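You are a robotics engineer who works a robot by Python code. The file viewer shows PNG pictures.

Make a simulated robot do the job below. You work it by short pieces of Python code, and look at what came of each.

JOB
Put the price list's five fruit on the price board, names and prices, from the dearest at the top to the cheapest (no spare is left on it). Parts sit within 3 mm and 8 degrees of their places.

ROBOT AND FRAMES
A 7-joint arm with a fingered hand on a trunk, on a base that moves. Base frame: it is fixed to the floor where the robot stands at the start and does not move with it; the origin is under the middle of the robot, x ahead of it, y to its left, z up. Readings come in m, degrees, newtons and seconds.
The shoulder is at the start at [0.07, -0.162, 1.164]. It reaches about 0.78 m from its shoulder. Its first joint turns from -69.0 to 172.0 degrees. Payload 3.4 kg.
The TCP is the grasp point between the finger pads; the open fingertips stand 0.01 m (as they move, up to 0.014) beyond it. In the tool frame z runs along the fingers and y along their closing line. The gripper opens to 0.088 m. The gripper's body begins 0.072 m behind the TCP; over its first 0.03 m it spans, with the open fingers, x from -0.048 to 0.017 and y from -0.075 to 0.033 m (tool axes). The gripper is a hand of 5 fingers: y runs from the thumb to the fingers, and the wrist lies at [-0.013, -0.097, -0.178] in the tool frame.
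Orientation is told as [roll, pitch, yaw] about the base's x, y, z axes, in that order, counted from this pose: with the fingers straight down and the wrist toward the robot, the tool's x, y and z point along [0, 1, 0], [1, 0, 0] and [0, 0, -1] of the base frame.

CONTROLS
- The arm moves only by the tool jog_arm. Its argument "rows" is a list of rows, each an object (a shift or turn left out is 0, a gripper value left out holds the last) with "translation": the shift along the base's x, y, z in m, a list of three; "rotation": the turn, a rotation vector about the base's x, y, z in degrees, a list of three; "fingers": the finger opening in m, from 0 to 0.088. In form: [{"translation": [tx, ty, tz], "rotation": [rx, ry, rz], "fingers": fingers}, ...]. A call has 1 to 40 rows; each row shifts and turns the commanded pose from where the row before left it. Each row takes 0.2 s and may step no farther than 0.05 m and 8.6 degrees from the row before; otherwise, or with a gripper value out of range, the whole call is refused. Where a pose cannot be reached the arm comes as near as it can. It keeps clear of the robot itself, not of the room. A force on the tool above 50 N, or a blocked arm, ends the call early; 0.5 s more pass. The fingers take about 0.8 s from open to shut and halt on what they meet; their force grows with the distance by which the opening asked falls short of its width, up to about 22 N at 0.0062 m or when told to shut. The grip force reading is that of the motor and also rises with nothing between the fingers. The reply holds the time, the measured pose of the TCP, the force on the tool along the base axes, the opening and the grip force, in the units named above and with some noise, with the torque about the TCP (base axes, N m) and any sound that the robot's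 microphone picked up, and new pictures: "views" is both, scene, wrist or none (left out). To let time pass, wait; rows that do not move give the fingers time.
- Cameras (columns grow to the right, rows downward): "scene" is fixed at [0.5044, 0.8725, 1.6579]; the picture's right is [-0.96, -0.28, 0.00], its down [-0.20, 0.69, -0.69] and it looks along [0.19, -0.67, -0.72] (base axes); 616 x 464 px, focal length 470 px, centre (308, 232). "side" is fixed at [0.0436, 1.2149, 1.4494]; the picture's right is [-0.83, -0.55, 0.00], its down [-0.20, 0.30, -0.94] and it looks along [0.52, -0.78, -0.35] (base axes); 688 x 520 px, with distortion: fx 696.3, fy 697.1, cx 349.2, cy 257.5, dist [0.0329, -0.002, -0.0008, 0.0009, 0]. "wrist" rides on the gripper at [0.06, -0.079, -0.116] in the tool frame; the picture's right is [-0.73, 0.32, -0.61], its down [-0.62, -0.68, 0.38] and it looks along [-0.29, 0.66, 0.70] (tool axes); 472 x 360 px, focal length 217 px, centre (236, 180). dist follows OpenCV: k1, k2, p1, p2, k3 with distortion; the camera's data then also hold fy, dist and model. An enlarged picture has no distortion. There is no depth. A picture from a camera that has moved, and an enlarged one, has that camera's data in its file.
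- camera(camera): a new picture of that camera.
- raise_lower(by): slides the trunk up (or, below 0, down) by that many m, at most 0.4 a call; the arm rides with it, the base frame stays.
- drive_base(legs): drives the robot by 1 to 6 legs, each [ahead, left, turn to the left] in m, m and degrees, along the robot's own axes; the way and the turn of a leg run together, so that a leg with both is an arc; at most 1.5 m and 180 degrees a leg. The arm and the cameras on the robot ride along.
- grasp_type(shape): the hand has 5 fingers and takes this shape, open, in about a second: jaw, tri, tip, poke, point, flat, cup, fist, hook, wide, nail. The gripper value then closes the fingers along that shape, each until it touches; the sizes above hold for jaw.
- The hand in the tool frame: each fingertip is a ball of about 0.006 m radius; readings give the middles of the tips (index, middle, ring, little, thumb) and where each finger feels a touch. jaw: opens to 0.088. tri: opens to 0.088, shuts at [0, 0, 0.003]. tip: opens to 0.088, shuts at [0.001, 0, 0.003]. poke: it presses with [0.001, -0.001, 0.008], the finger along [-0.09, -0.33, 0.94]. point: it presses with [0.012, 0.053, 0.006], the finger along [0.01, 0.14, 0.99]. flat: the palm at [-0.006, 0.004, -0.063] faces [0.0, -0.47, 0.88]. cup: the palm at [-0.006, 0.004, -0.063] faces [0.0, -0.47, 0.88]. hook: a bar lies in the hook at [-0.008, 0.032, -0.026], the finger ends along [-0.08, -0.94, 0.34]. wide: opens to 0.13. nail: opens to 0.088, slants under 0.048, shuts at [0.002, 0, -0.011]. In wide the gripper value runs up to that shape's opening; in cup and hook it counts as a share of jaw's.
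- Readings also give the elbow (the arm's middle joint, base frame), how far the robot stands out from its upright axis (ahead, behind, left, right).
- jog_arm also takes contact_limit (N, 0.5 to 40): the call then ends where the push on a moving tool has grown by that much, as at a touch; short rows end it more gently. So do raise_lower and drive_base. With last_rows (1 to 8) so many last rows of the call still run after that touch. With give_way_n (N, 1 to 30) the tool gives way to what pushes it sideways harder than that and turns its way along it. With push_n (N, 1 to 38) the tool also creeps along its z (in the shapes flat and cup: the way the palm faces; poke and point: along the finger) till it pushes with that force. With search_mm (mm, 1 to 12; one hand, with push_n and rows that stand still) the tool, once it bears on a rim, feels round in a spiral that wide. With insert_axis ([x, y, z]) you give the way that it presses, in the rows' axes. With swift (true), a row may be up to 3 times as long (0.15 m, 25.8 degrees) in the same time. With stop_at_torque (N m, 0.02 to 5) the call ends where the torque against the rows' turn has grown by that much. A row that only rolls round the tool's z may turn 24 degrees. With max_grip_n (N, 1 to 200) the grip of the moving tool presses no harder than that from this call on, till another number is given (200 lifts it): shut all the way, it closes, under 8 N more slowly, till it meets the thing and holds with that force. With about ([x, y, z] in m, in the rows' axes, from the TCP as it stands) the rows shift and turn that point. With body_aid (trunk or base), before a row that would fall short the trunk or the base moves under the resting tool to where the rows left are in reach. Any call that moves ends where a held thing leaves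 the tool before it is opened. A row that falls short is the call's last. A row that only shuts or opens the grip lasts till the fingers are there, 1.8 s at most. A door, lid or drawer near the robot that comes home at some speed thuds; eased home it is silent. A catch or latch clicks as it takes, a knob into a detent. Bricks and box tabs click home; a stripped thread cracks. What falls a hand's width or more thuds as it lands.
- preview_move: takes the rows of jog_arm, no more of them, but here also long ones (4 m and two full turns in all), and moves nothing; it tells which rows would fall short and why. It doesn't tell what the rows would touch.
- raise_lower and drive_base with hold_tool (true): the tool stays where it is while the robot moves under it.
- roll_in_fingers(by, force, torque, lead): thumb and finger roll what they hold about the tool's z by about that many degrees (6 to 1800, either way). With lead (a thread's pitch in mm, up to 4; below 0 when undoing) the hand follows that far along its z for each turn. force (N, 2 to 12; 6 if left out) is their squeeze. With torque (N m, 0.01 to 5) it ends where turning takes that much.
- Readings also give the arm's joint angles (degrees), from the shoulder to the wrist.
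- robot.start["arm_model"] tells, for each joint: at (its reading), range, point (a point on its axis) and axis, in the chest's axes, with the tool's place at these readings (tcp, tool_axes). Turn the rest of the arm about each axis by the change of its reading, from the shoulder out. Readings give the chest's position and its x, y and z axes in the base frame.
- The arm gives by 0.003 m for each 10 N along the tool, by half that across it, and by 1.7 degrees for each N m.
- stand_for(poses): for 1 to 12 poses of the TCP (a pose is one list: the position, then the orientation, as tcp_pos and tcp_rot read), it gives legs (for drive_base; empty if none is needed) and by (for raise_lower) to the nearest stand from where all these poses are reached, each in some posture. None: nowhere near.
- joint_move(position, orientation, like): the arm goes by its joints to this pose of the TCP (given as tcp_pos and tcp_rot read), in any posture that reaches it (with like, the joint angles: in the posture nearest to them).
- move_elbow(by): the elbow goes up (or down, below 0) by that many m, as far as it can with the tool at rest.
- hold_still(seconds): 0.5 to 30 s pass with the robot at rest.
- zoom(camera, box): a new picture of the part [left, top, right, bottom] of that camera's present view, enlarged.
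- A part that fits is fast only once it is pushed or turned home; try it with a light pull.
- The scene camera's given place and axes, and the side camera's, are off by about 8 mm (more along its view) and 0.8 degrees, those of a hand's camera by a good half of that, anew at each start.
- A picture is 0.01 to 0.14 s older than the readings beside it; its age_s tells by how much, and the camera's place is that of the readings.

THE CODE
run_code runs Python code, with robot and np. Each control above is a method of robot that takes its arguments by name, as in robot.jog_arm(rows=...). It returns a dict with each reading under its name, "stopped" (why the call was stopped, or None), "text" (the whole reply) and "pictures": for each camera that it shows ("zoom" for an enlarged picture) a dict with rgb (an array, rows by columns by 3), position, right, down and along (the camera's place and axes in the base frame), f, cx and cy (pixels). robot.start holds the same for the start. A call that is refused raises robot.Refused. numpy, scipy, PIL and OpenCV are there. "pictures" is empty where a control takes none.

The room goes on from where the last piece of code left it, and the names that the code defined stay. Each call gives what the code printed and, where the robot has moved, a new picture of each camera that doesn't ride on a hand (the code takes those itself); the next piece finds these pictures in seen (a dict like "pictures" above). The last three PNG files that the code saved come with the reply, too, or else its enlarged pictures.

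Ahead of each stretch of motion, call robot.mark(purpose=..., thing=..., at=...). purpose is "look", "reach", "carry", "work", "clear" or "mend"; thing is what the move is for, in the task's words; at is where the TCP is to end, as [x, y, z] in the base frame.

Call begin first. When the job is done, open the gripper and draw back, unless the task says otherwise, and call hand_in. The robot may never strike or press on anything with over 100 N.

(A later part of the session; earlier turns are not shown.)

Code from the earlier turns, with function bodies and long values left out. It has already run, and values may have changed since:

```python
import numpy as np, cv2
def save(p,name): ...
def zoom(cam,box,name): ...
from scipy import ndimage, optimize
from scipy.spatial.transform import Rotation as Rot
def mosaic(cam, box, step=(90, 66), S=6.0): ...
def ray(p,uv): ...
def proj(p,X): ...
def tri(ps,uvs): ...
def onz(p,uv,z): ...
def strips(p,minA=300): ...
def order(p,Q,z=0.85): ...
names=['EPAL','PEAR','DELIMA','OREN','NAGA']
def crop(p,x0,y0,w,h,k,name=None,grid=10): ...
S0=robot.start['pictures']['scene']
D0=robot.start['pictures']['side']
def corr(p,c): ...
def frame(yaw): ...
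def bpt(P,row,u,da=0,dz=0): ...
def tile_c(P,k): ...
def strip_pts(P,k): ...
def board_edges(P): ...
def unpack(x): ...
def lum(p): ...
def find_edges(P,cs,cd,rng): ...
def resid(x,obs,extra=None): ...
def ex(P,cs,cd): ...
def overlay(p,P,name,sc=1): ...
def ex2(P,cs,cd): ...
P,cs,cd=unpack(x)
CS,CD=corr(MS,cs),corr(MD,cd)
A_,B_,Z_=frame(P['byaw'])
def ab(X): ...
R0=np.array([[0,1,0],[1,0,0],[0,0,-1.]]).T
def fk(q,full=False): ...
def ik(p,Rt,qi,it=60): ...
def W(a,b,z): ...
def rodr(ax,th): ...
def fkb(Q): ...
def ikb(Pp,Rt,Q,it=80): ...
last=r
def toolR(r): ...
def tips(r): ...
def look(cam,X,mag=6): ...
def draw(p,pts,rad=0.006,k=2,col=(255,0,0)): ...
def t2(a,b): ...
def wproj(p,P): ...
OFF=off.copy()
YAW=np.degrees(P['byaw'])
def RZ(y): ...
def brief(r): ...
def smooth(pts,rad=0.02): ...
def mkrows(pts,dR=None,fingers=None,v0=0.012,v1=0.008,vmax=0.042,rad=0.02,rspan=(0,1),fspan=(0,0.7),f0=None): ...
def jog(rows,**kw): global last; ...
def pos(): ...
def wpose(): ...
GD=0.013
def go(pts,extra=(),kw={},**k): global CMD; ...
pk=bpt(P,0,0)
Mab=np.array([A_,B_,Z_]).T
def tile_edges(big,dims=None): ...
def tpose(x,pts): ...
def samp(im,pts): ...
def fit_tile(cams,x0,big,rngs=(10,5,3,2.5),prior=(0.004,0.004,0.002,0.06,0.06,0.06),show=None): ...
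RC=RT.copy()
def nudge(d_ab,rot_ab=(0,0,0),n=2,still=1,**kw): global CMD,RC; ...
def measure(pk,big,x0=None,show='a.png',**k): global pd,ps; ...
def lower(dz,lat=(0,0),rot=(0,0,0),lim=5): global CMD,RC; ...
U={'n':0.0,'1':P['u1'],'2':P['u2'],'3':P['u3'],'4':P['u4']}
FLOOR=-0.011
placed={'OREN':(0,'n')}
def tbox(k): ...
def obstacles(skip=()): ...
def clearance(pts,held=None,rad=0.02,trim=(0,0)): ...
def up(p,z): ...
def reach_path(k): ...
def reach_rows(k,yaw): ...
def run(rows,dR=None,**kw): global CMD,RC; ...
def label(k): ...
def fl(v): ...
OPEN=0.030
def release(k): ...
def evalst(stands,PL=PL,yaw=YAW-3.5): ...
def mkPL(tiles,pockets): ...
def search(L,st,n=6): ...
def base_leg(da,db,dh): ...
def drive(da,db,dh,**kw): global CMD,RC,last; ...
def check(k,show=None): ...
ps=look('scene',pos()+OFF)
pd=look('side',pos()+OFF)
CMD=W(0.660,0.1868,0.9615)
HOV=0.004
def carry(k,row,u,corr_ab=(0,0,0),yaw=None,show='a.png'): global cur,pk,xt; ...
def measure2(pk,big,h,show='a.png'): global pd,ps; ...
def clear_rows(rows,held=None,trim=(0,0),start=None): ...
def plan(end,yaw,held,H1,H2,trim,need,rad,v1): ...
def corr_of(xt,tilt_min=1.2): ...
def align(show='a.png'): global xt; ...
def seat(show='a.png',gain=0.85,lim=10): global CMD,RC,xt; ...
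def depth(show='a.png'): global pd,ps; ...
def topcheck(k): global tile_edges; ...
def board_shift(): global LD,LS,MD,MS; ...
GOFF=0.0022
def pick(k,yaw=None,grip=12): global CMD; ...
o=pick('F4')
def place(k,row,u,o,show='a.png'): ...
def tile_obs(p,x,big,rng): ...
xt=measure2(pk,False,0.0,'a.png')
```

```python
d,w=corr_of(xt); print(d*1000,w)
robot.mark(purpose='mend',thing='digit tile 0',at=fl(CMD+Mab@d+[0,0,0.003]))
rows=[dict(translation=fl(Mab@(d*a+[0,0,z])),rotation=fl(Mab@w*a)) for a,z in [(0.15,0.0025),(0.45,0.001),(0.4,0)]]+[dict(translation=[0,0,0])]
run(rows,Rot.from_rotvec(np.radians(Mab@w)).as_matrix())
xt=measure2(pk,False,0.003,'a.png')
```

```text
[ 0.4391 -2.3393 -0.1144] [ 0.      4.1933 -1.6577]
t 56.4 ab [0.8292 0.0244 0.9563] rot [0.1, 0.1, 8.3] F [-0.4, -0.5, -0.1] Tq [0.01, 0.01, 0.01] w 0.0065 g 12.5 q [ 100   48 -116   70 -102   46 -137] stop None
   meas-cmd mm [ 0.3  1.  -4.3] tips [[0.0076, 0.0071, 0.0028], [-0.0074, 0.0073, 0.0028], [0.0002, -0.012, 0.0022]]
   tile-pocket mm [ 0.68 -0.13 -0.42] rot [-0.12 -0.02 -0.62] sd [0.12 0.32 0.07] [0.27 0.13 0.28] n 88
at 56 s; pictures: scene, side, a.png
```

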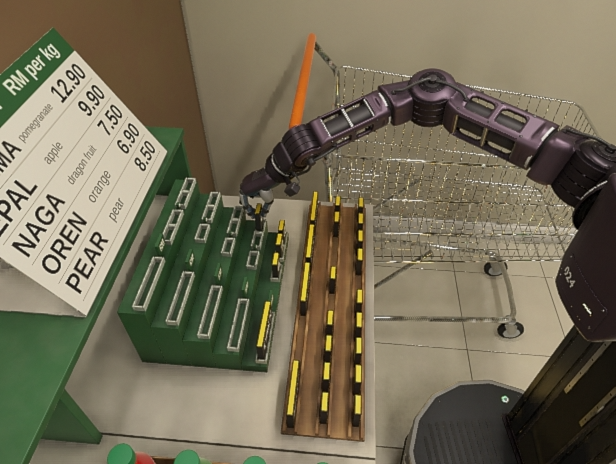

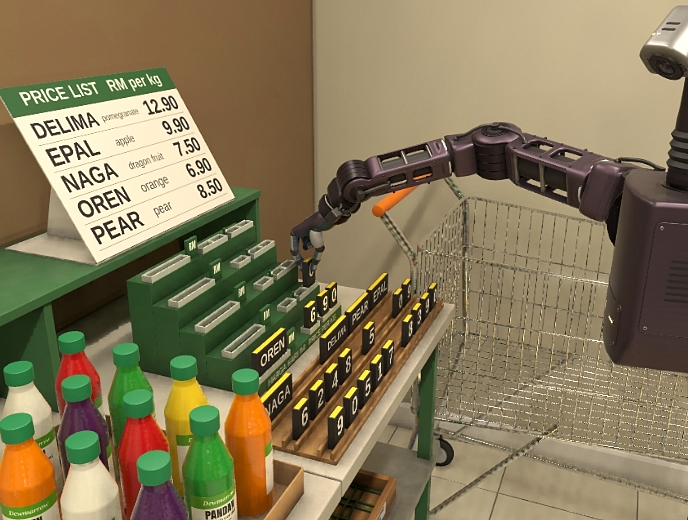

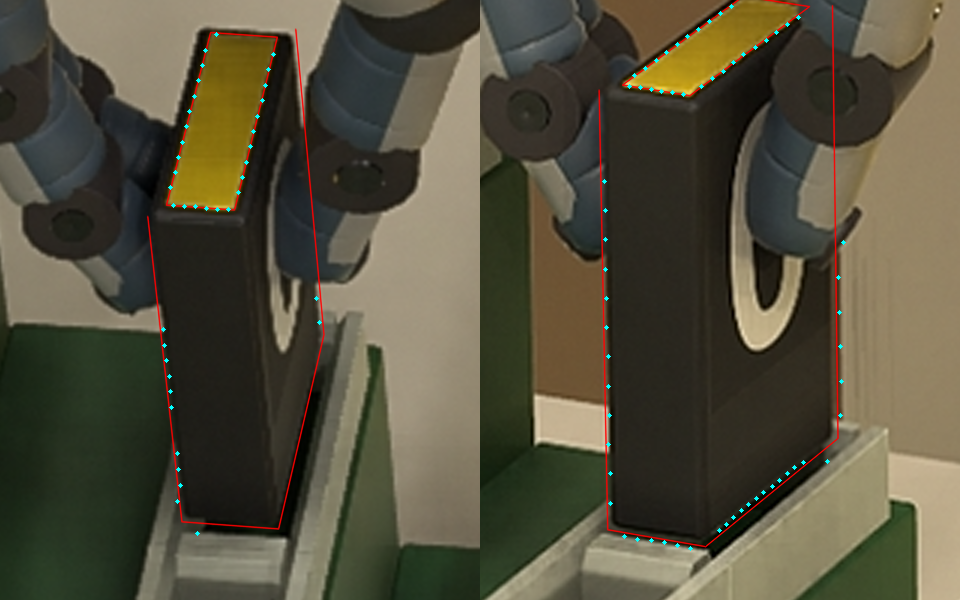

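```python
CMD[2]=pos()[2]+0.0015
robot.mark(purpose='carry',thing='digit tile 0',at=fl(CMD-[0,0,0.011]))
assert seat(show='b.png',gain=0.9)
def bring(k,row,u):
    o=pick(k); e=ab(pos()-CMD); c=(0.6*e[0]-0.0002*np.clip(o[0],-2,2),0.5*e[1]-o[1]/1000,0.0)
    carry(k,row,u,corr_ab=c)
bring('M4',1,'3')
```

```text
seat [-0.68  0.16  0.  ] [0. 0. 0.]
t 58.0 ab [0.8283 0.0247 0.9469] rot [0.1, 0.1, 8.4] F [0.8, -0.1, 1.6] Tq [-0.01, -0.02, 0.04] w 0.0064 g 11.9 q [  99   48 -116   70 -103   44 -136] stop None
   meas-cmd mm [-0.   1.2 -0.1] tips [[0.0076, 0.0071, 0.0028], [-0.0075, 0.0081, 0.0036], [0.0003, -0.0119, 0.0024]]
   seated? mm [ -0.07   0.29 -10.98] rot [-0.55  0.36 -1.19] n 72
   plan h 0.046 0.058 rows 11 [(9.8, 'hand', 'M4'), (10.2, 'hand', 'F4'), (17.0, 'hand', 'DELIMA')]
t 60.1 ab [0.8283 0.0233 0.9482] rot [0.1, 0.0, 8.4] F [-0.5, -0.2, 0.1] Tq [0.02, 0.0, -0.05] w 0.0156 g 0.1 q [  99   48 -116   71 -104   44 -136] stop None
t 64.2 ab [0.6608 0.1358 0.8975] rot [0.2, 0.1, 9.9] F [1.1, -0.9, 0.2] Tq [-0.02, -0.02, 0.0] w 0.0058 g 12.6 q [  98   53 -120  120 -138   64  -86] stop None
   meas-cmd mm [ 0.2 -0.6  0.1] tips [[0.0079, 0.0071, 0.0038], [-0.0066, 0.0089, 0.003], [-0.0003, -0.0124, 0.0029]]
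   F4 top off mm [ 0.2  0.5 -0.  -0.5 42. ]
   M4 top off mm [ 0.   0.1  0.2  1.2 56. ]
   plan h 0.060 0.025 rows 10 [(8.7, 'hand', 'DELIMA'), (10.2, 'tile', 'F4'), (11.1, 'tile', 'dot1')]
t 66.6 ab [0.8297 0.0664 0.9618] rot [0.2, 0.1, 9.9] F [-0.1, 0.4, -0.8] Tq [0.01, -0.01, 0.01] w 0.0052 g 11.7 q [ 100   45 -114   72 -105   48 -132] stop None
   meas-cmd mm [-0.   1.  -0.7] tips [[0.0079, 0.0071, 0.0038], [-0.0081, 0.0093, 0.0035], [-0.0003, -0.0124, 0.0029]]
   tile-pocket mm [-0.43 -0.61  3.25] rot [-1.85  1.48  3.6 ] sd [0.11 0.19 0.07] [0.17 0.11 0.17] n 89
at 67 s; pictures: scene, side, b.png, a.png
```

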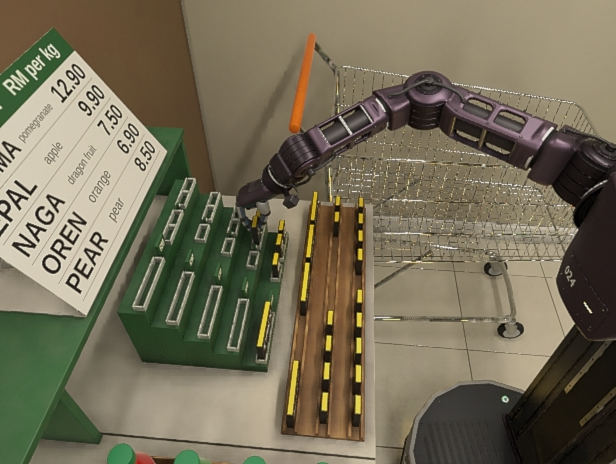

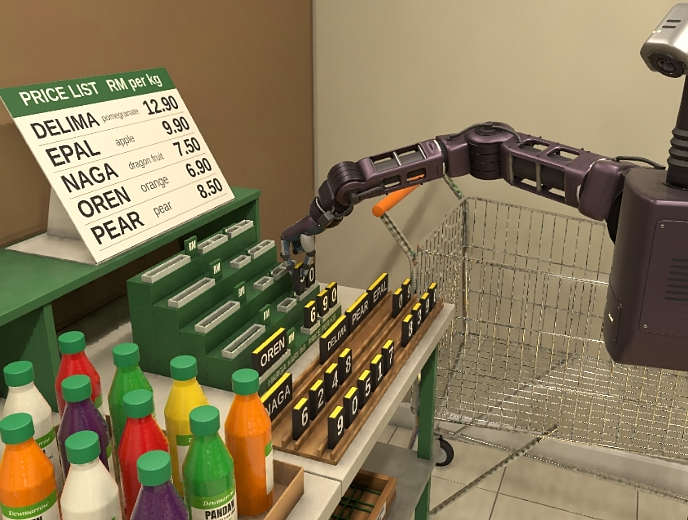

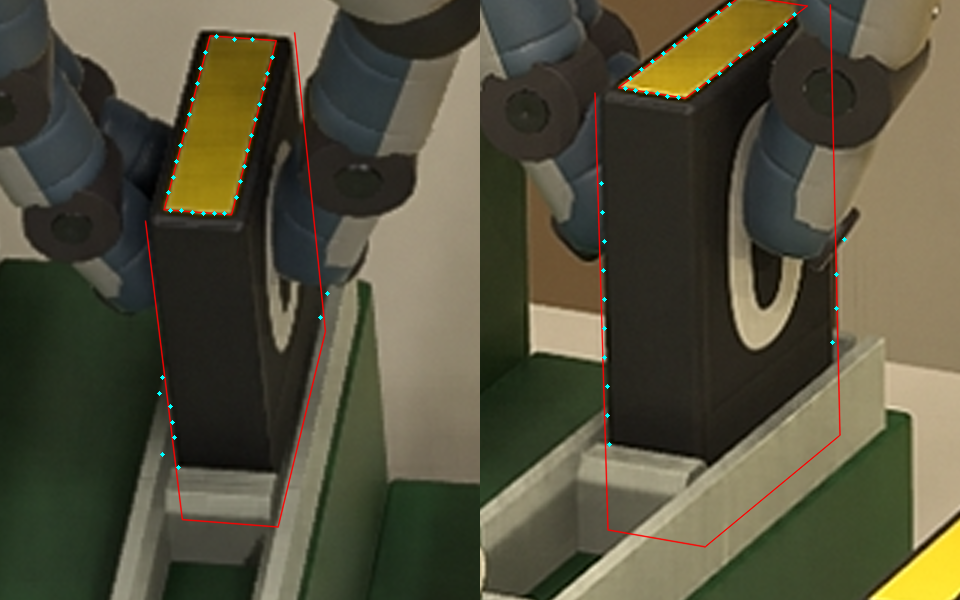

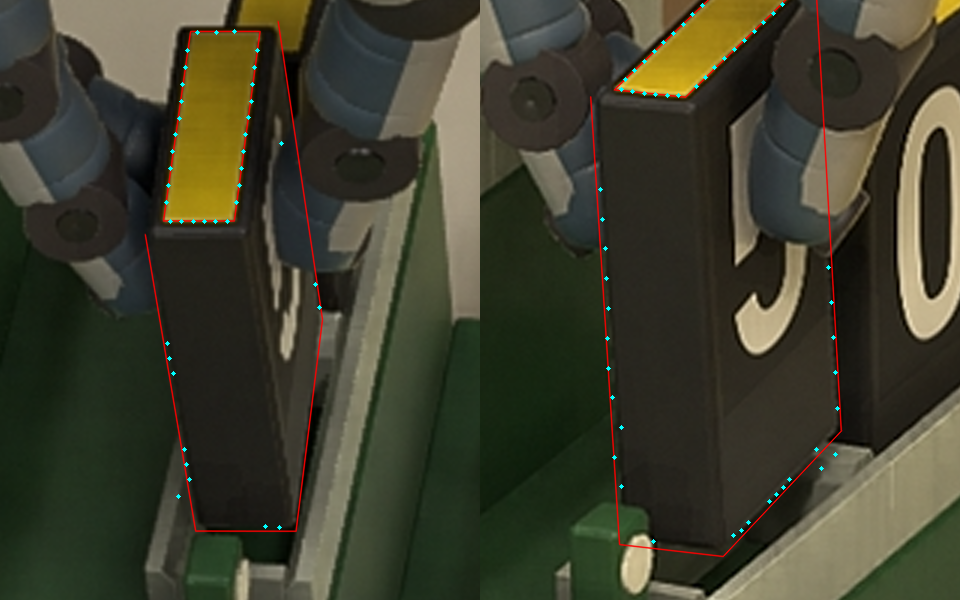

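```python
def seat(show='b.png',gain=0.95,lim=9):
    global CMD,RC,xt
    d,w=corr_of(xt,tilt_min=2.0); h=xt[2]-pk[2]; rows=[]
    if abs(w[2])<(0.4 if cur[0] in names else 1.0): w[2]=0
    tot=h-FLOOR+0.0002; m=max(np.linalg.norm(d[:2])/0.0012,np.abs(w).max())
    sh=[1.0] if m<1 else ([0.6,0.4] if m<2.5 else [0.55,0.45,0.0]); dz1=max(0,min(h-0.0015,0.004))
    for a in sh: rows.append(dict(translation=fl(Mab@np.r_[d[:2]*gain*a,-dz1/len(sh)]),rotation=fl(Mab@w*a)))
    wts=np.array([0.8,1.1,1.2,0.7]); wts/=wts.sum()
    rows+=[dict(translation=[0,0,float(-(tot-dz1)*a)]) for a in wts]
    print('   seat',(d*1000).round(2),w.round(2))
    r=run(rows,Rot.from_rotvec(np.radians(Mab@w)).as_matrix(),contact_limit=lim)
    if r['stopped']: CMD[2]=pos()[2]-0.001
    xt=depth(show); return xt[2]-pk[2]<FLOOR+0.0016
assert seat(show=None)
bring('F5',1,'2')
```

```text
seat [ 0.48 -0.9   0.02] [ 1.85  0.   -3.6 ]
t 68.4 ab [0.8291 0.065  0.9489] rot [2.1, 0.6, 6.5] F [-0.2, 0.2, 0.5] Tq [0.01, 0.03, 0.02] w 0.0053 g 11.9 q [ 100   44 -116   72 -105   46 -127] stop None
   meas-cmd mm [-1.1  0.4  0.9] tips [[0.0079, 0.0071, 0.0038], [-0.0075, 0.008, 0.0028], [-0.0003, -0.0124, 0.0029]]
   seated? mm [-0.18  0.4  -9.92] rot [ 0.44  1.22 -0.59] n 70
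   plan h 0.046 0.058 rows 12 [(9.1, 'hand', 'F5'), (12.2, 'hand', 'M4'), (18.5, 'hand', 'F4')]
t 69.7 ab [0.8291 0.0652 0.949 ] rot [2.1, 0.6, 6.5] F [-0.5, 0.1, -1.1] Tq [-0.02, 0.0, 0.01] w 0.0157 g 0.0 q [ 100   44 -116   72 -105   46 -127] stop None
t 74.2 ab [0.6032 0.1909 0.8971] rot [0.1, -0.1, 10.0] F [0.6, -0.4, -0.2] Tq [-0.02, -0.03, 0.01] w 0.0087 g 11.9 q [ 100   43 -125  131 -141   74  -68] stop None
   meas-cmd mm [-2.4 -0.6 -0.3] tips [[0.0069, 0.0082, 0.0034], [-0.0074, 0.0092, 0.0047], [-0.0007, -0.0123, 0.0017]]
   M4 top off mm [ 0.3  0.5 -0.1 -0.  56. ]
   F5 top off mm [-1.3  0.   0.1 -0.3 56. ]
   plan h 0.040 0.025 rows 11 [(9.7, 'tile', 'DELIMA'), (10.6, 'tile', 'M2'), (14.7, 'tile', 'dot1')]
t 76.8 ab [0.8286 0.1211 0.962 ] rot [0.1, 0.2, 10.1] F [-0.2, -0.1, -0.9] Tq [0.01, 0.03, 0.0] w 0.0065 g 12.0 q [ 103   37 -119   74 -106   48 -123] stop None
   meas-cmd mm [ 0.2 -0.4 -0.5] tips [[0.0082, 0.0087, 0.0029], [-0.0066, 0.0085, 0.003], [0.0, -0.0115, 0.0031]]
   tile-pocket mm [-0.02  0.93  4.71] rot [-0.78  0.95 -3.79] sd [0.1  0.14 0.06] [0.14 0.11 0.18] n 99
at 77 s; pictures: scene, side, a.png
```

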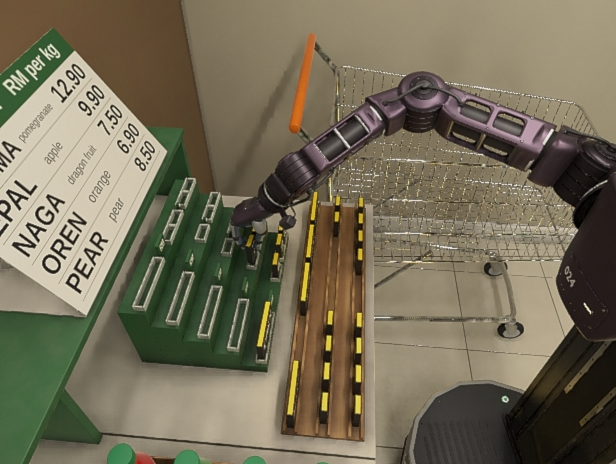

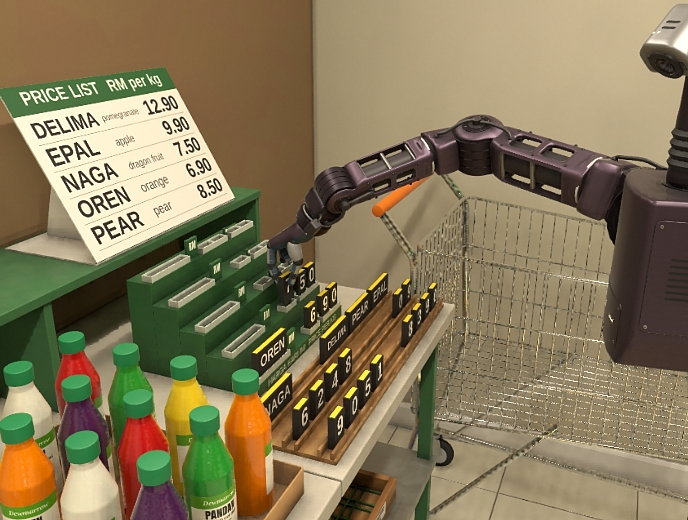

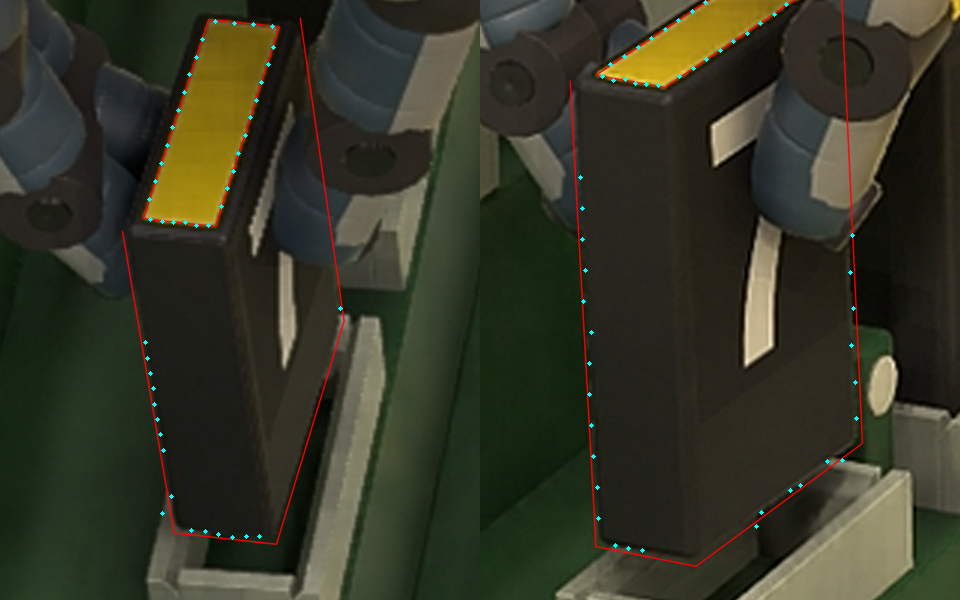

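```python
for a,b in [((121,455),(72,338)),((188,460),(125,349)),((255,466),(184,361))]:
    X,e=tri([corr(S0,cs),corr(D0,cd)],[a,b]); print(ab(X),e)
Xo=onz(CD,[(752,990)],X[2])[0]; print('orange',ab(Xo)); assert ab(Xo)[1]>0.56
assert seat(show=None)
bring('NAGA',1,'n')
```

```text
[0.9218 0.5641 1.0299] 0.0009326779164223253
[0.8354 0.5637 1.0316] 0.002021018262722575
[0.749  0.5627 1.0322] 0.0009628556448046915
orange [0.6637 0.564  1.0322]
   seat [-0.01 -0.68  0.  ] [0.   0.   3.79]
t 78.6 ab [0.827  0.1202 0.9471] rot [0.2, 0.2, 13.8] F [1.2, -0.7, 1.9] Tq [-0.03, -0.04, -0.02] w 0.0065 g 11.7 q [ 101   38 -119   73 -105   44 -127] stop None
   meas-cmd mm [-1.4 -0.6  0.6] tips [[0.0082, 0.0087, 0.0029], [-0.0066, 0.0085, 0.003], [0.0, -0.0115, 0.0031]]
   seated? mm [ -0.39   0.32 -11.07] rot [-0.32 -0.73  0.  ] n 75
   plan h 0.046 0.058 rows 13 [(9.7, 'hand', 'NAGA'), (11.1, 'hand', 'F5'), (18.8, 'hand', 'dot2')]
t 79.9 ab [0.8255 0.1208 0.9462] rot [0.2, 0.3, 13.9] F [-0.7, -0.2, 0.0] Tq [0.03, 0.02, 0.0] w 0.0159 g 0.0 q [ 101   38 -119   73 -105   44 -127] stop None
t 84.4 ab [0.7142 0.3923 0.899 ] rot [0.2, 0.3, 10.3] F [0.2, 0.2, -0.5] Tq [0.03, -0.01, -0.01] w 0.0059 g 12.3 q [  97    3 -119   79 -118   63  -80] stop None
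   meas-cmd mm [-1.4  2.5  1.6] tips [[0.0072, 0.0111, 0.0023], [-0.0075, 0.0107, 0.0042], [0.0003, -0.0092, 0.0032]]
   F5 top off mm [-0.3  0.6  0.  -0.1 60. ]
   NAGA top off mm [ 1.9  0.1  0.2  0.5 33. ]
   plan h 0.070 0.025 rows 10 [(12.5, 'tile', 'OREN'), (13.3, 'tile', 'RM1'), (21.4, 'tile', 'rim1')]
t 86.7 ab [0.8287 0.2803 0.9623] rot [0.2, 0.3, 10.3] F [0.0, 0.2, -0.2] Tq [-0.01, 0.0, 0.01] w 0.0048 g 12.2 q [  99   15 -115   62 -106   55 -113] stop None
   meas-cmd mm [ 0.3  0.3 -0.2] tips [[0.0082, 0.0107, 0.0029], [-0.0075, 0.0107, 0.0042], [0.0003, -0.0083, 0.003]]
   tile-pocket mm [ 0.79 -0.52  3.21] rot [ 0.54  1.76 -0.5 ] sd [0.09 0.11 0.06] [0.07 0.1  0.06] n 81
at 87 s; pictures: scene, side, a.png
```

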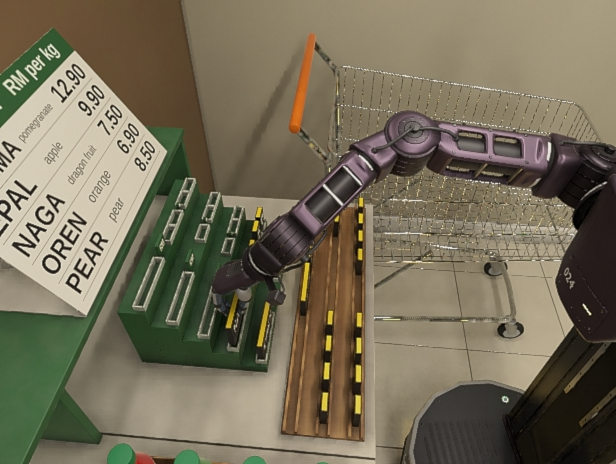

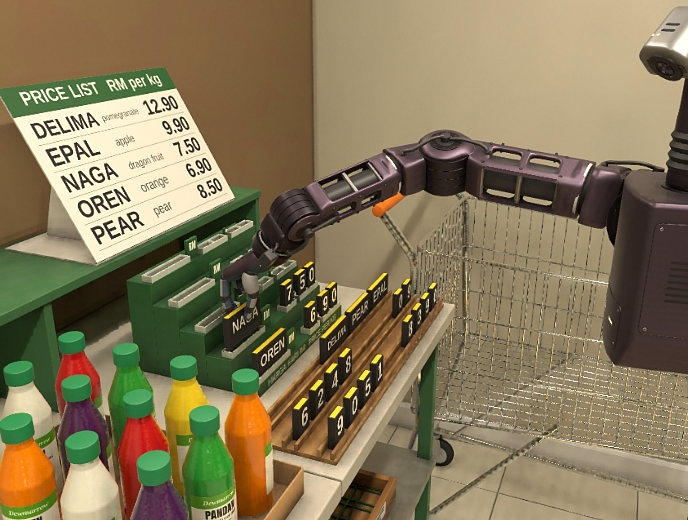

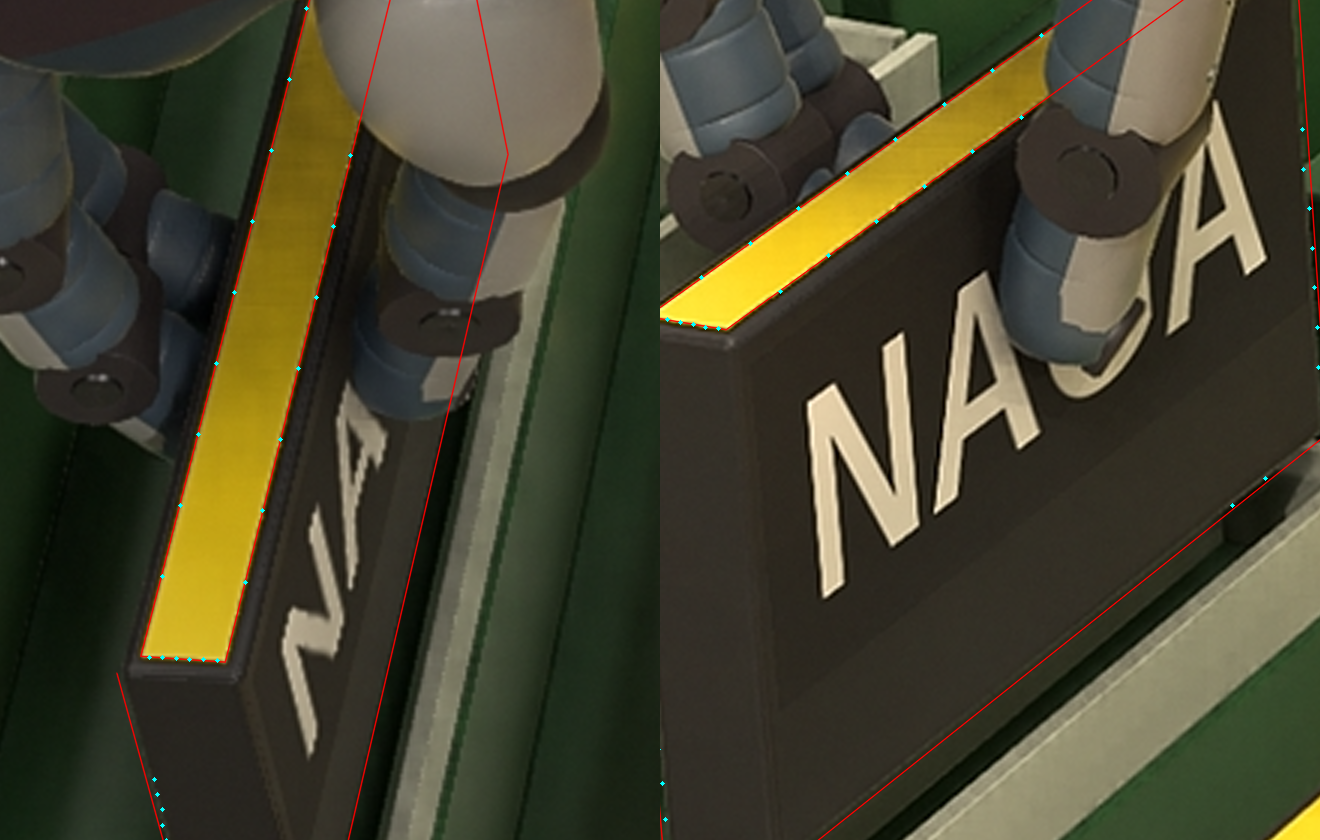

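```python
def pick(k,yaw=None,grip=12):
    global CMD
    yaw=YAW-1.0 if yaw is None else yaw
    prev=cur[0] if cur else None
    ft=np.array(last['fingertips']); cy=((ft[0,1]+ft[1,1])/2+ft[4,1])/2
    g=tile_c(P,k)-OFF-[0,0,GD]+A_*GOFF; back=A_*np.clip(cy,-0.003,0.0005)+[0,0,0.003]; C0=CMD.copy()
    if prev: placed[prev]=(cur[1],cur[2]); CMD=CMD+back
    try: rows,dR=plan(g,yaw,None,np.arange(0.046,0.08,0.008),np.arange(0.058,0.2,0.01),(0.024,0.026),8,[0.022,0.028],0.005)
    finally: CMD=C0
    if prev:
        rows=[dict(translation=fl(back),fingers=0.020)]+rows; z=0
        for q in rows[1:]:
            z+=q['translation'][2]
            if z>0.028: q['fingers']=OPEN; break
        else: rows[4]['fingers']=OPEN
    pv=robot.preview_move(rows=rows)['text']
    if not pv.startswith('every row'): print(pv); raise RuntimeError('reach')
    if prev:
        robot.mark(purpose='clear',thing=label(prev),at=fl(CMD)); jog([dict(fingers=0.0165)])
    robot.mark(purpose='reach',thing=label(k),at=fl(g))
    r=run(rows+[dict(fingers=0.0)],dR,max_grip_n=grip)
    if r['stopped'] or not(0.003<r['gripper_width']<0.014): raise RuntimeError('grasp')
    if prev: print('  ',prev,'top off mm',topcheck(prev))
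    o=topcheck(k); print('  ',k,'top off mm',o); return o
assert seat(show=None)
bring('M1',2,'4')
```

```text
seat [-0.78  0.56  0.  ] [0.  0.  0.5]
t 88.1 ab [0.8262 0.2817 0.9487] rot [0.3, 0.2, 10.4] F [-0.2, 1.0, 2.3] Tq [0.01, 0.02, 0.05] w 0.0057 g 12.2 q [  98   15 -116   63 -108   54 -111] stop None
   meas-cmd mm [-1.5  1.1  0.6] tips [[0.0075, 0.0095, 0.002], [-0.0083, 0.0101, 0.0031], [-0.0003, -0.0092, 0.0034]]
   seated? mm [ -0.3    0.32 -10.91] rot [-0.04 -1.33 -0.07] n 63
   plan h 0.046 0.058 rows 14 [(10.1, 'hand', 'M1'), (13.4, 'hand', 'NAGA'), (17.1, 'hand', 'EPAL')]
t 89.4 ab [0.826  0.2808 0.9473] rot [0.2, 0.3, 10.3] F [0.8, -0.1, 0.5] Tq [-0.01, -0.02, 0.01] w 0.0166 g 0.0 q [  98   15 -116   63 -108   54 -111] stop None
t 95.0 ab [ 0.6586 -0.0291  0.8933] rot [0.3, 0.3, 10.3] F [-1.1, -0.3, 1.0] Tq [0.03, 0.0, 0.0] w 0.0072 g 11.9 q [ 106   79 -128  113 -131   46 -117] stop None
   meas-cmd mm [-2.  -0.6 -4.1] tips [[0.0069, 0.0096, 0.0039], [-0.0081, 0.0099, 0.0025], [0.0001, -0.0103, 0.0025]]
   NAGA top off mm [-0.2  0.1 -0.1 -0.  60. ]
   M1 top off mm [ 2.1 -0.1  0.3  0.  56. ]
   plan h 0.050 0.035 rows 11 [(8.7, 'hand', 'EPAL'), (10.0, 'tile', 'F4'), (12.2, 'tile', 'EPAL')]
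t 98.4 ab [0.8751 0.0254 0.9988] rot [0.2, 0.3, 10.3] F [0.3, -0.4, 0.4] Tq [0.0, -0.01, 0.0] w 0.0073 g 12.2 q [  99   38 -109   47  -88   50 -158] stop None
   meas-cmd mm [-0.9  1.7  0.3] tips [[0.0064, 0.0092, 0.0026], [-0.0072, 0.0096, 0.0031], [0.0001, -0.0103, 0.0025]]
   tile-pocket mm [0.21 0.55 8.  ] rot [-1.55  1.67  1.87] sd [0.09 0.15 0.07] [0.14 0.1  0.19] n 106
at 98 s; pictures: scene, side, a.png
```

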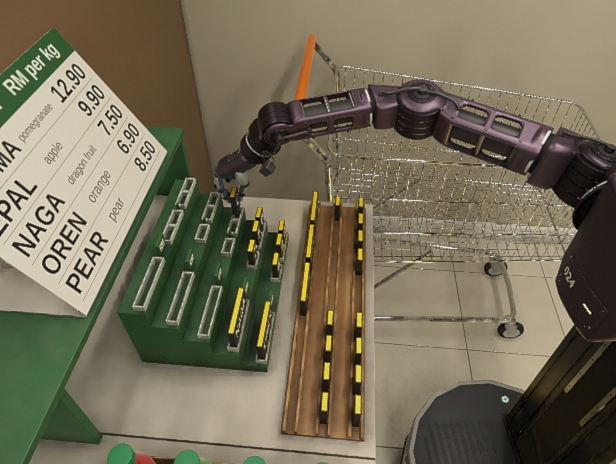

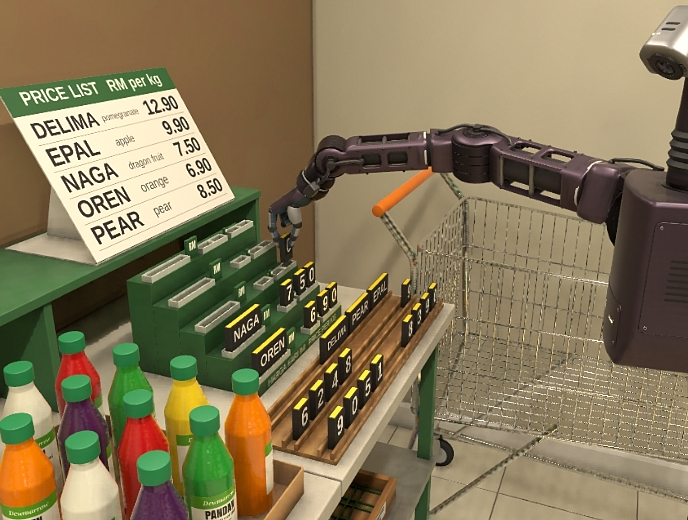

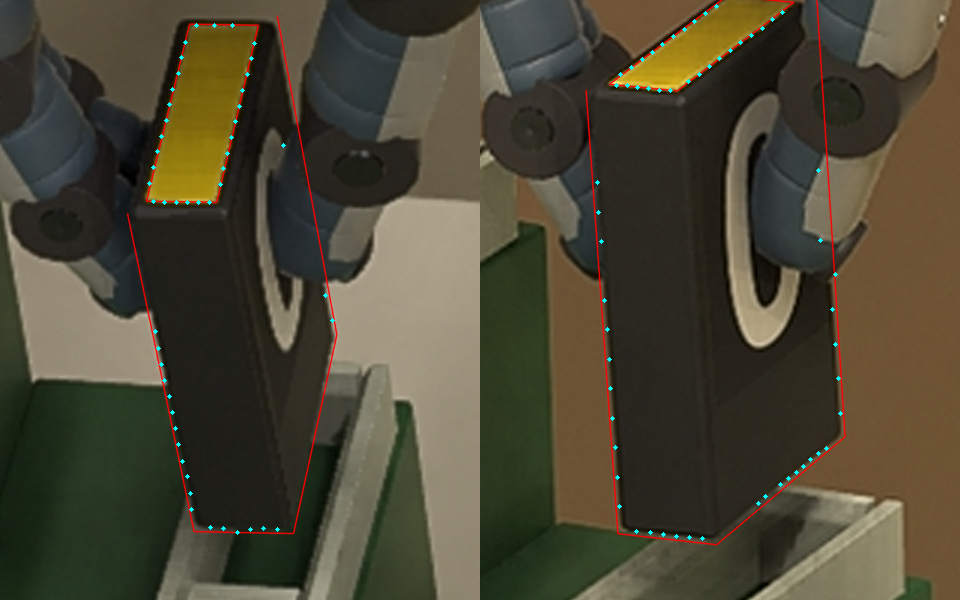

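```python
assert seat(show=None)
def bring(k,row,u):
    o=pick(k); e=ab(pos()-CMD); c=(0.6*e[0]-0.0002*np.clip(o[0],-2,2),0.5*e[1]-o[1]/1000,0.6*e[2])
    carry(k,row,u,corr_ab=c)
bring('F7',2,'3')
```

```text
seat [-0.19 -1.74  0.02] [ 1.55  0.   -1.87]
t 99.9 ab [0.875  0.0226 0.9812] rot [1.6, 0.0, 8.6] F [-0.7, -0.1, 1.6] Tq [0.0, 0.01, -0.01] w 0.0073 g 12.2 q [  97   39 -110   48  -89   47 -156] stop None
   meas-cmd mm [-0.7  0.5  1.9] tips [[0.0064, 0.0092, 0.0026], [-0.0072, 0.0096, 0.0031], [0.0001, -0.0103, 0.0025]]
   seated? mm [ -0.15   0.59 -11.03] rot [0.1  1.68 0.32] n 68
   plan h 0.046 0.058 rows 15 [(9.7, 'hand', 'F7'), (9.8, 'hand', 'M1'), (16.1, 'hand', 'rim3')]
t 101.2 ab [0.8751 0.0227 0.981 ] rot [1.6, 0.0, 8.6] F [0.2, 0.9, 0.7] Tq [-0.03, 0.01, 0.0] w 0.0155 g 0.2 q [  97   39 -110   48  -89   47 -156] stop None
t 106.1 ab [0.6051 0.3021 0.8987] rot [0.4, -0.1, 10.2] F [1.5, 0.4, 0.7] Tq [0.0, -0.04, -0.02] w 0.0060 g 12.0 q [ 106   16 -128  120 -130   71  -54] stop None
   meas-cmd mm [-0.6  0.7  1.3] tips [[0.0077, 0.008, 0.0033], [-0.0072, 0.0101, 0.0026], [-0.0001, -0.0115, 0.0031]]
   M1 top off mm [-0.   0.5 -0.2  0.2 46. ]
   F7 top off mm [-0.3  0.1  0.1  1.8 57. ]
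   plan h 0.050 0.025 rows 14 [(7.6, 'tile', 'F6'), (7.7, 'tile', 'F5'), (8.5, 'tile', 'M6')]
t 109.4 ab [0.8767 0.065  0.9978] rot [0.1, 0.3, 10.3] F [-0.3, -0.3, -0.4] Tq [-0.05, -0.02, 0.02] w 0.0057 g 11.7 q [ 101   34 -115   50  -88   48 -151] stop None
   meas-cmd mm [-0.6 -1.  -1.5] tips [[0.0077, 0.008, 0.0033], [-0.0085, 0.0092, 0.0029], [-0.0001, -0.0115, 0.0031]]
   tile-pocket mm [-0.58 -0.59  2.8 ] rot [-1.99  1.4   4.19] sd [0.12 0.19 0.06] [0.18 0.14 0.17] n 84
at 109 s; pictures: scene, side, a.png
```

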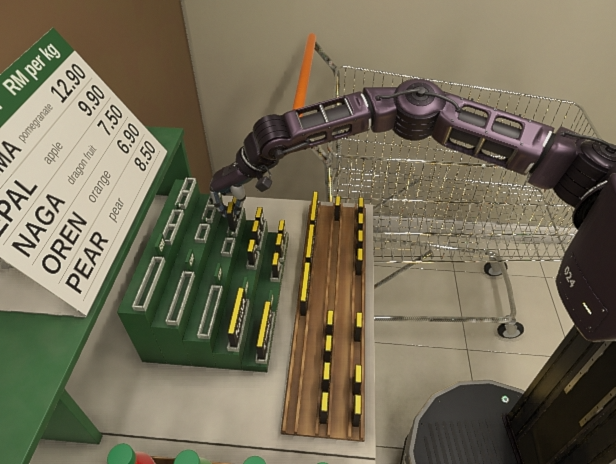

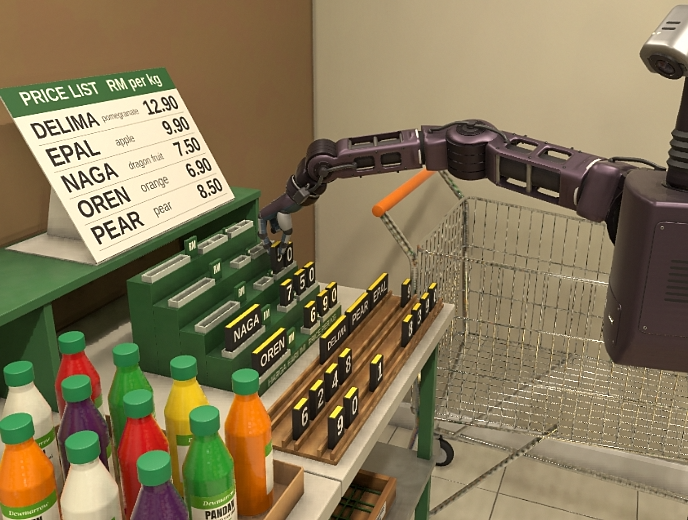

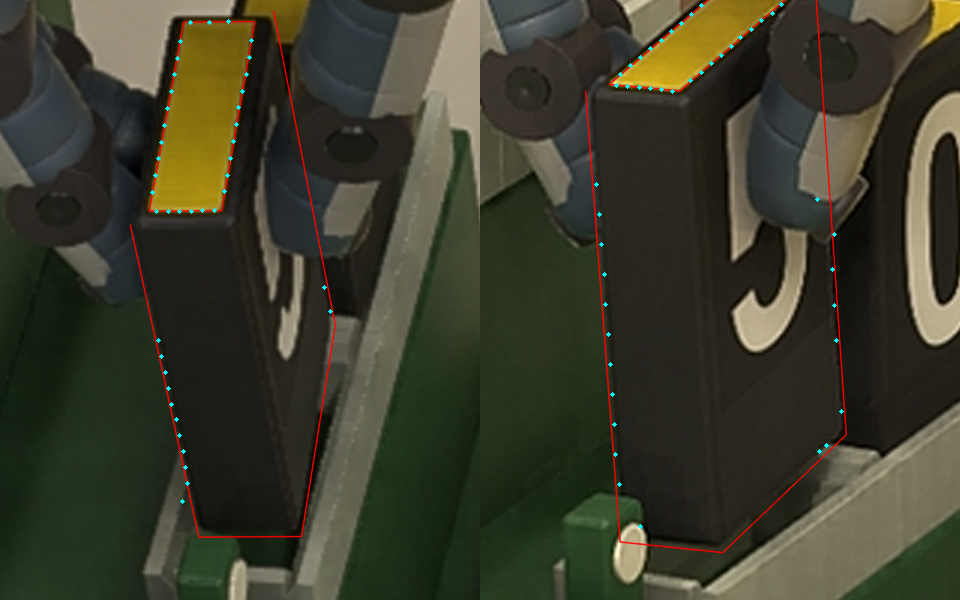

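```python
def carry(k,row,u,corr_ab=(0,0,0),yaw=None,show='a.png',c=None):
    global pk,cur,xt
    cur=(k,row,u); pk=bpt(P,row,U[u]); lo,hi=tbox(k)
    if c is None: c=Mab@np.r_[(lo[:2]+hi[:2])/2,lo[2]]
    end=CMD+(pk+[0,0,HOV+0.0005]-c)+Mab@np.array(corr_ab,float)
    if yaw is None: yaw=Rot.from_matrix(RC@R0.T).as_euler('xyz',degrees=True)[2]
    rows,dR=plan(end,yaw,k,np.arange(0.04,0.2,0.01),np.arange(0.025,0.08,0.01),(0.012,0.02),9,[0.025,0.02],0.003)
    pv=robot.preview_move(rows=rows)['text']
    if not pv.startswith('every row'): print(pv); raise RuntimeError('reach')
    robot.mark(purpose='carry',thing=label(k),at=fl(end-[0,0,0.015]))
    r=run(rows+[dict(translation=[0,0,0])],dR)
    if r['stopped']: raise RuntimeError('stopped')
    xt=measure2(pk,k in names,HOV,show); return xt
assert seat(show=None)
bring('M6',2,'2')
```

```text
seat [ 0.64 -1.06  0.03] [ 1.99  0.   -4.19]
t 111.1 ab [0.8773 0.0629 0.984 ] rot [2.0, 0.2, 6.3] F [-0.9, 1.2, -0.5] Tq [0.01, -0.04, 0.0] w 0.0056 g 12.0 q [ 100   34 -116   50  -89   47 -145] stop None
   meas-cmd mm [-0.6 -2.1 -1.3] tips [[0.0077, 0.008, 0.0033], [-0.0071, 0.0084, 0.0036], [-0.0001, -0.0115, 0.0031]]
   seated? mm [ -0.09  -0.19 -10.79] rot [0.03 2.35 0.  ] n 74
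   plan h 0.046 0.058 rows 13 [(9.2, 'hand', 'M6'), (14.0, 'hand', 'F7'), (19.9, 'hand', 'rim3')]
t 112.4 ab [0.8775 0.0629 0.9838] rot [2.0, 0.2, 6.2] F [-0.5, -0.4, -0.6] Tq [-0.01, 0.01, 0.02] w 0.0174 g 0.0 q [ 100   34 -116   50  -89   47 -145] stop None
t 116.9 ab [0.6599 0.2463 0.8987] rot [0.4, 0.3, 10.2] F [-0.3, 0.1, -0.1] Tq [0.02, 0.01, -0.02] w 0.0091 g 11.9 q [ 103   29 -126  114 -132   66  -70] stop None
   meas-cmd mm [-0.7 -0.1  1.3] tips [[0.0075, 0.0093, 0.0022], [-0.0084, 0.0105, 0.0028], [-0.0003, -0.0098, 0.0016]]
   F7 top off mm [ 0.2 -0.3  0.  -0.1 56. ]
   M6 top off mm [ 3.4 -0.2  0.6 -1.  47. ]
   plan h 0.050 0.035 rows 12 [(10.9, 'tile', 'F5'), (12.8, 'tile', 'DELIMA'), (18.0, 'tile', 'dot2')]
t 119.0 ab [0.7985 0.1678 1.0047] rot [0.6, 0.7, 10.3] F [-0.2, 0.7, 0.1] Tq [0.02, -0.01, 0.03] w 0.0000 g 8.9 q [ 111   35 -122   83 -103   53 -115] stop stopped in row 9: the held thing left the tool; the commanded pose is now the measured one
   meas-cmd mm [-78.3  45.8   4.9] tips [[0.0071, 0.0046, 0.0039], [-0.008, 0.0038, 0.0036], [0.0003, -0.0036, 0.003]]
Traceback (most recent call last):
  File "code53", line 16, in <module>
    bring('M6',2,'2')
    ~~~~~^^^^^^^^^^^^
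  File "code52", line 5, in bring
    carry(k,row,u,corr_ab=c)
    ~~~~~^^^^^^^^^^^^^^^^^^^
  File "code53", line 13, in carry
    if r['stopped']: raise RuntimeError('stopped')
                     ^^^^^^^^^^^^^^^^^^^^^^^^^^^^^
RuntimeError: stopped
at 119 s; pictures: scene, side, 293_zoom.png, 294_zoom.png, 295_zoom.png
```

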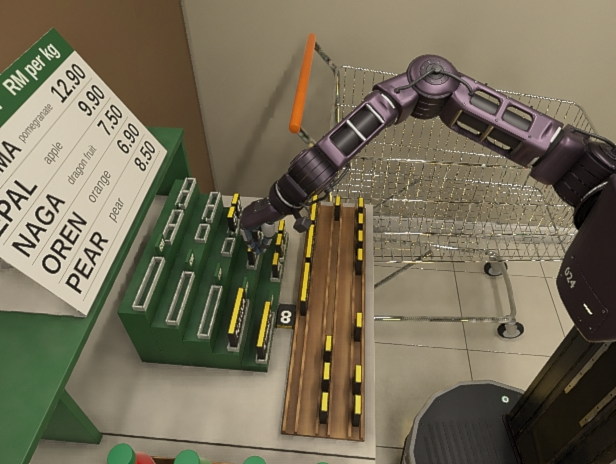

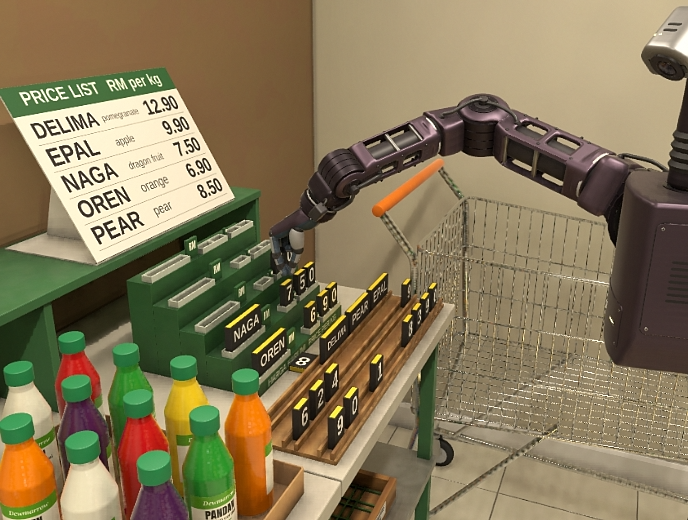

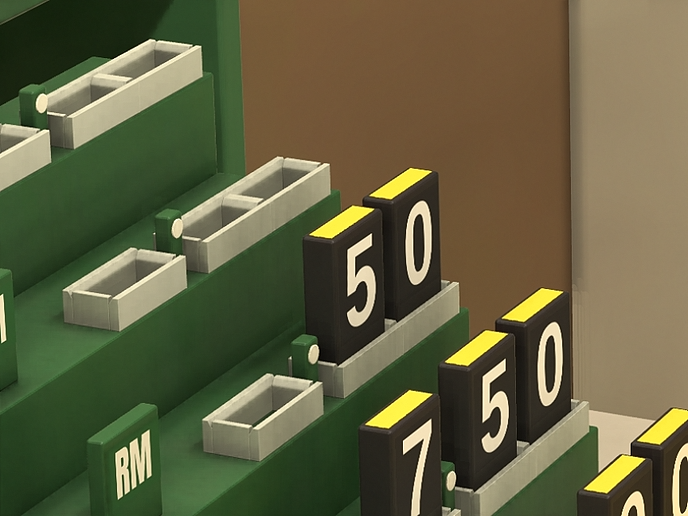

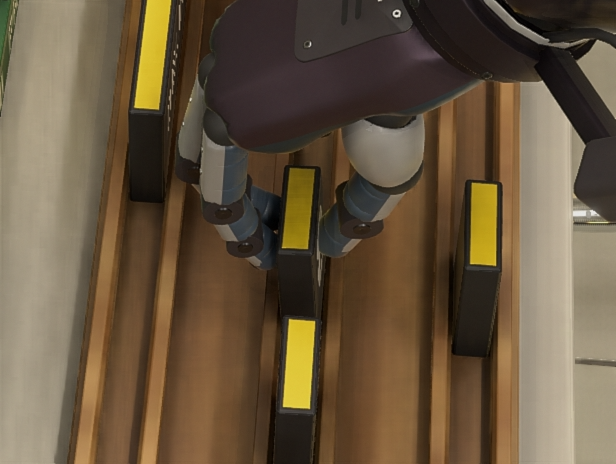

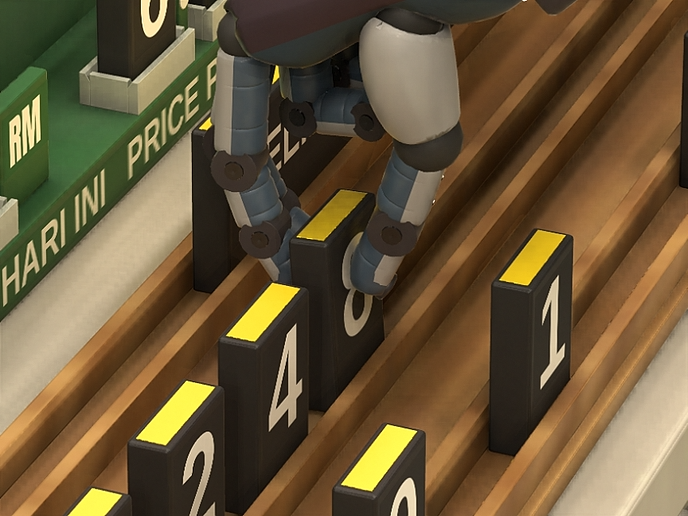

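```python
print(last['text'])
CMD=pos().copy(); RC=toolR(last); cur=None
X0,e=tri([corr(S0,cs),corr(D0,cd)],[(286,316),(303,362)]); print(ab(X0),e)
for k in ['DELIMA','OREN','M7','F6','PEAR','M2','F5','NAGA']: print(k,topcheck(k))
ps=look('scene',X0); pd=look('side',X0)
save(cv2.resize(ps['rgb'],None,fx=2,fy=2,interpolation=cv2.INTER_CUBIC),'a.png'); save(cv2.resize(pd['rgb'],None,fx=2,fy=2,interpolation=cv2.INTER_CUBIC),'b.png')
```

```text
t: 119.0
tcp_pos: [0.7499, 0.3216, 1.0047]
tcp_rot: [0.6, 0.7, 10.3]
ft_force: [-0.2, 0.7, 0.1]
torque: [0.02, -0.01, 0.03]
gripper_width: 0.0
grip_force: 8.9
shape: tri
fingertips: [[0.0071, 0.0046, 0.0039], [-0.008, 0.0038, 0.0036], [-0.0211, -0.006, -0.0466], [-0.0309, -0.0065, -0.052], [0.0003, -0.0036, 0.003]]
joint angles: [111.2, 34.7, -122.2, 82.9, -103.4, 52.9, -114.6]
elbow: [0.506, 0.0862, 1.2507]
joints allow a turn about the tool's z of: [70.0, -30.0]
trunk travel left (down, up): [-0.651, 0.289]
robot x, y, heading: [0.0927, 0.2764, 19.3]
stands out: [0.669, 0.261, 0.261, 0.396]
chest position: [0.0956, 0.2777, 1.1646]
chest axes: [[0.9439, 0.3301, -0.0003], [-0.3301, 0.9439, 0.0014], [0.0007, -0.0012, 1.0]]
stopped in row 9: the held thing left the tool; the commanded pose is now the measured one
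[0.7569 0.2198 0.8544] 0.000623761611429075
DELIMA [ 0.   0.1  0.1  0.  58. ]
OREN [ 0.   0.3 -0.  -0.5 60. ]
M7 [ 0.  0.  0. -0. 56.]
F6 [ 0.   0.   0.   0.1 56. ]
PEAR [-0.   0.   0.  -0.1 56. ]
M2 [-0.1  0.6 -0.  -0.1 60. ]
F5 [-0.4  0.7  0.1 -0.2 37. ]
NAGA [-0.2  0.1 -0.1 -0.  60. ]
at 119 s; pictures: a.png, b.png
```

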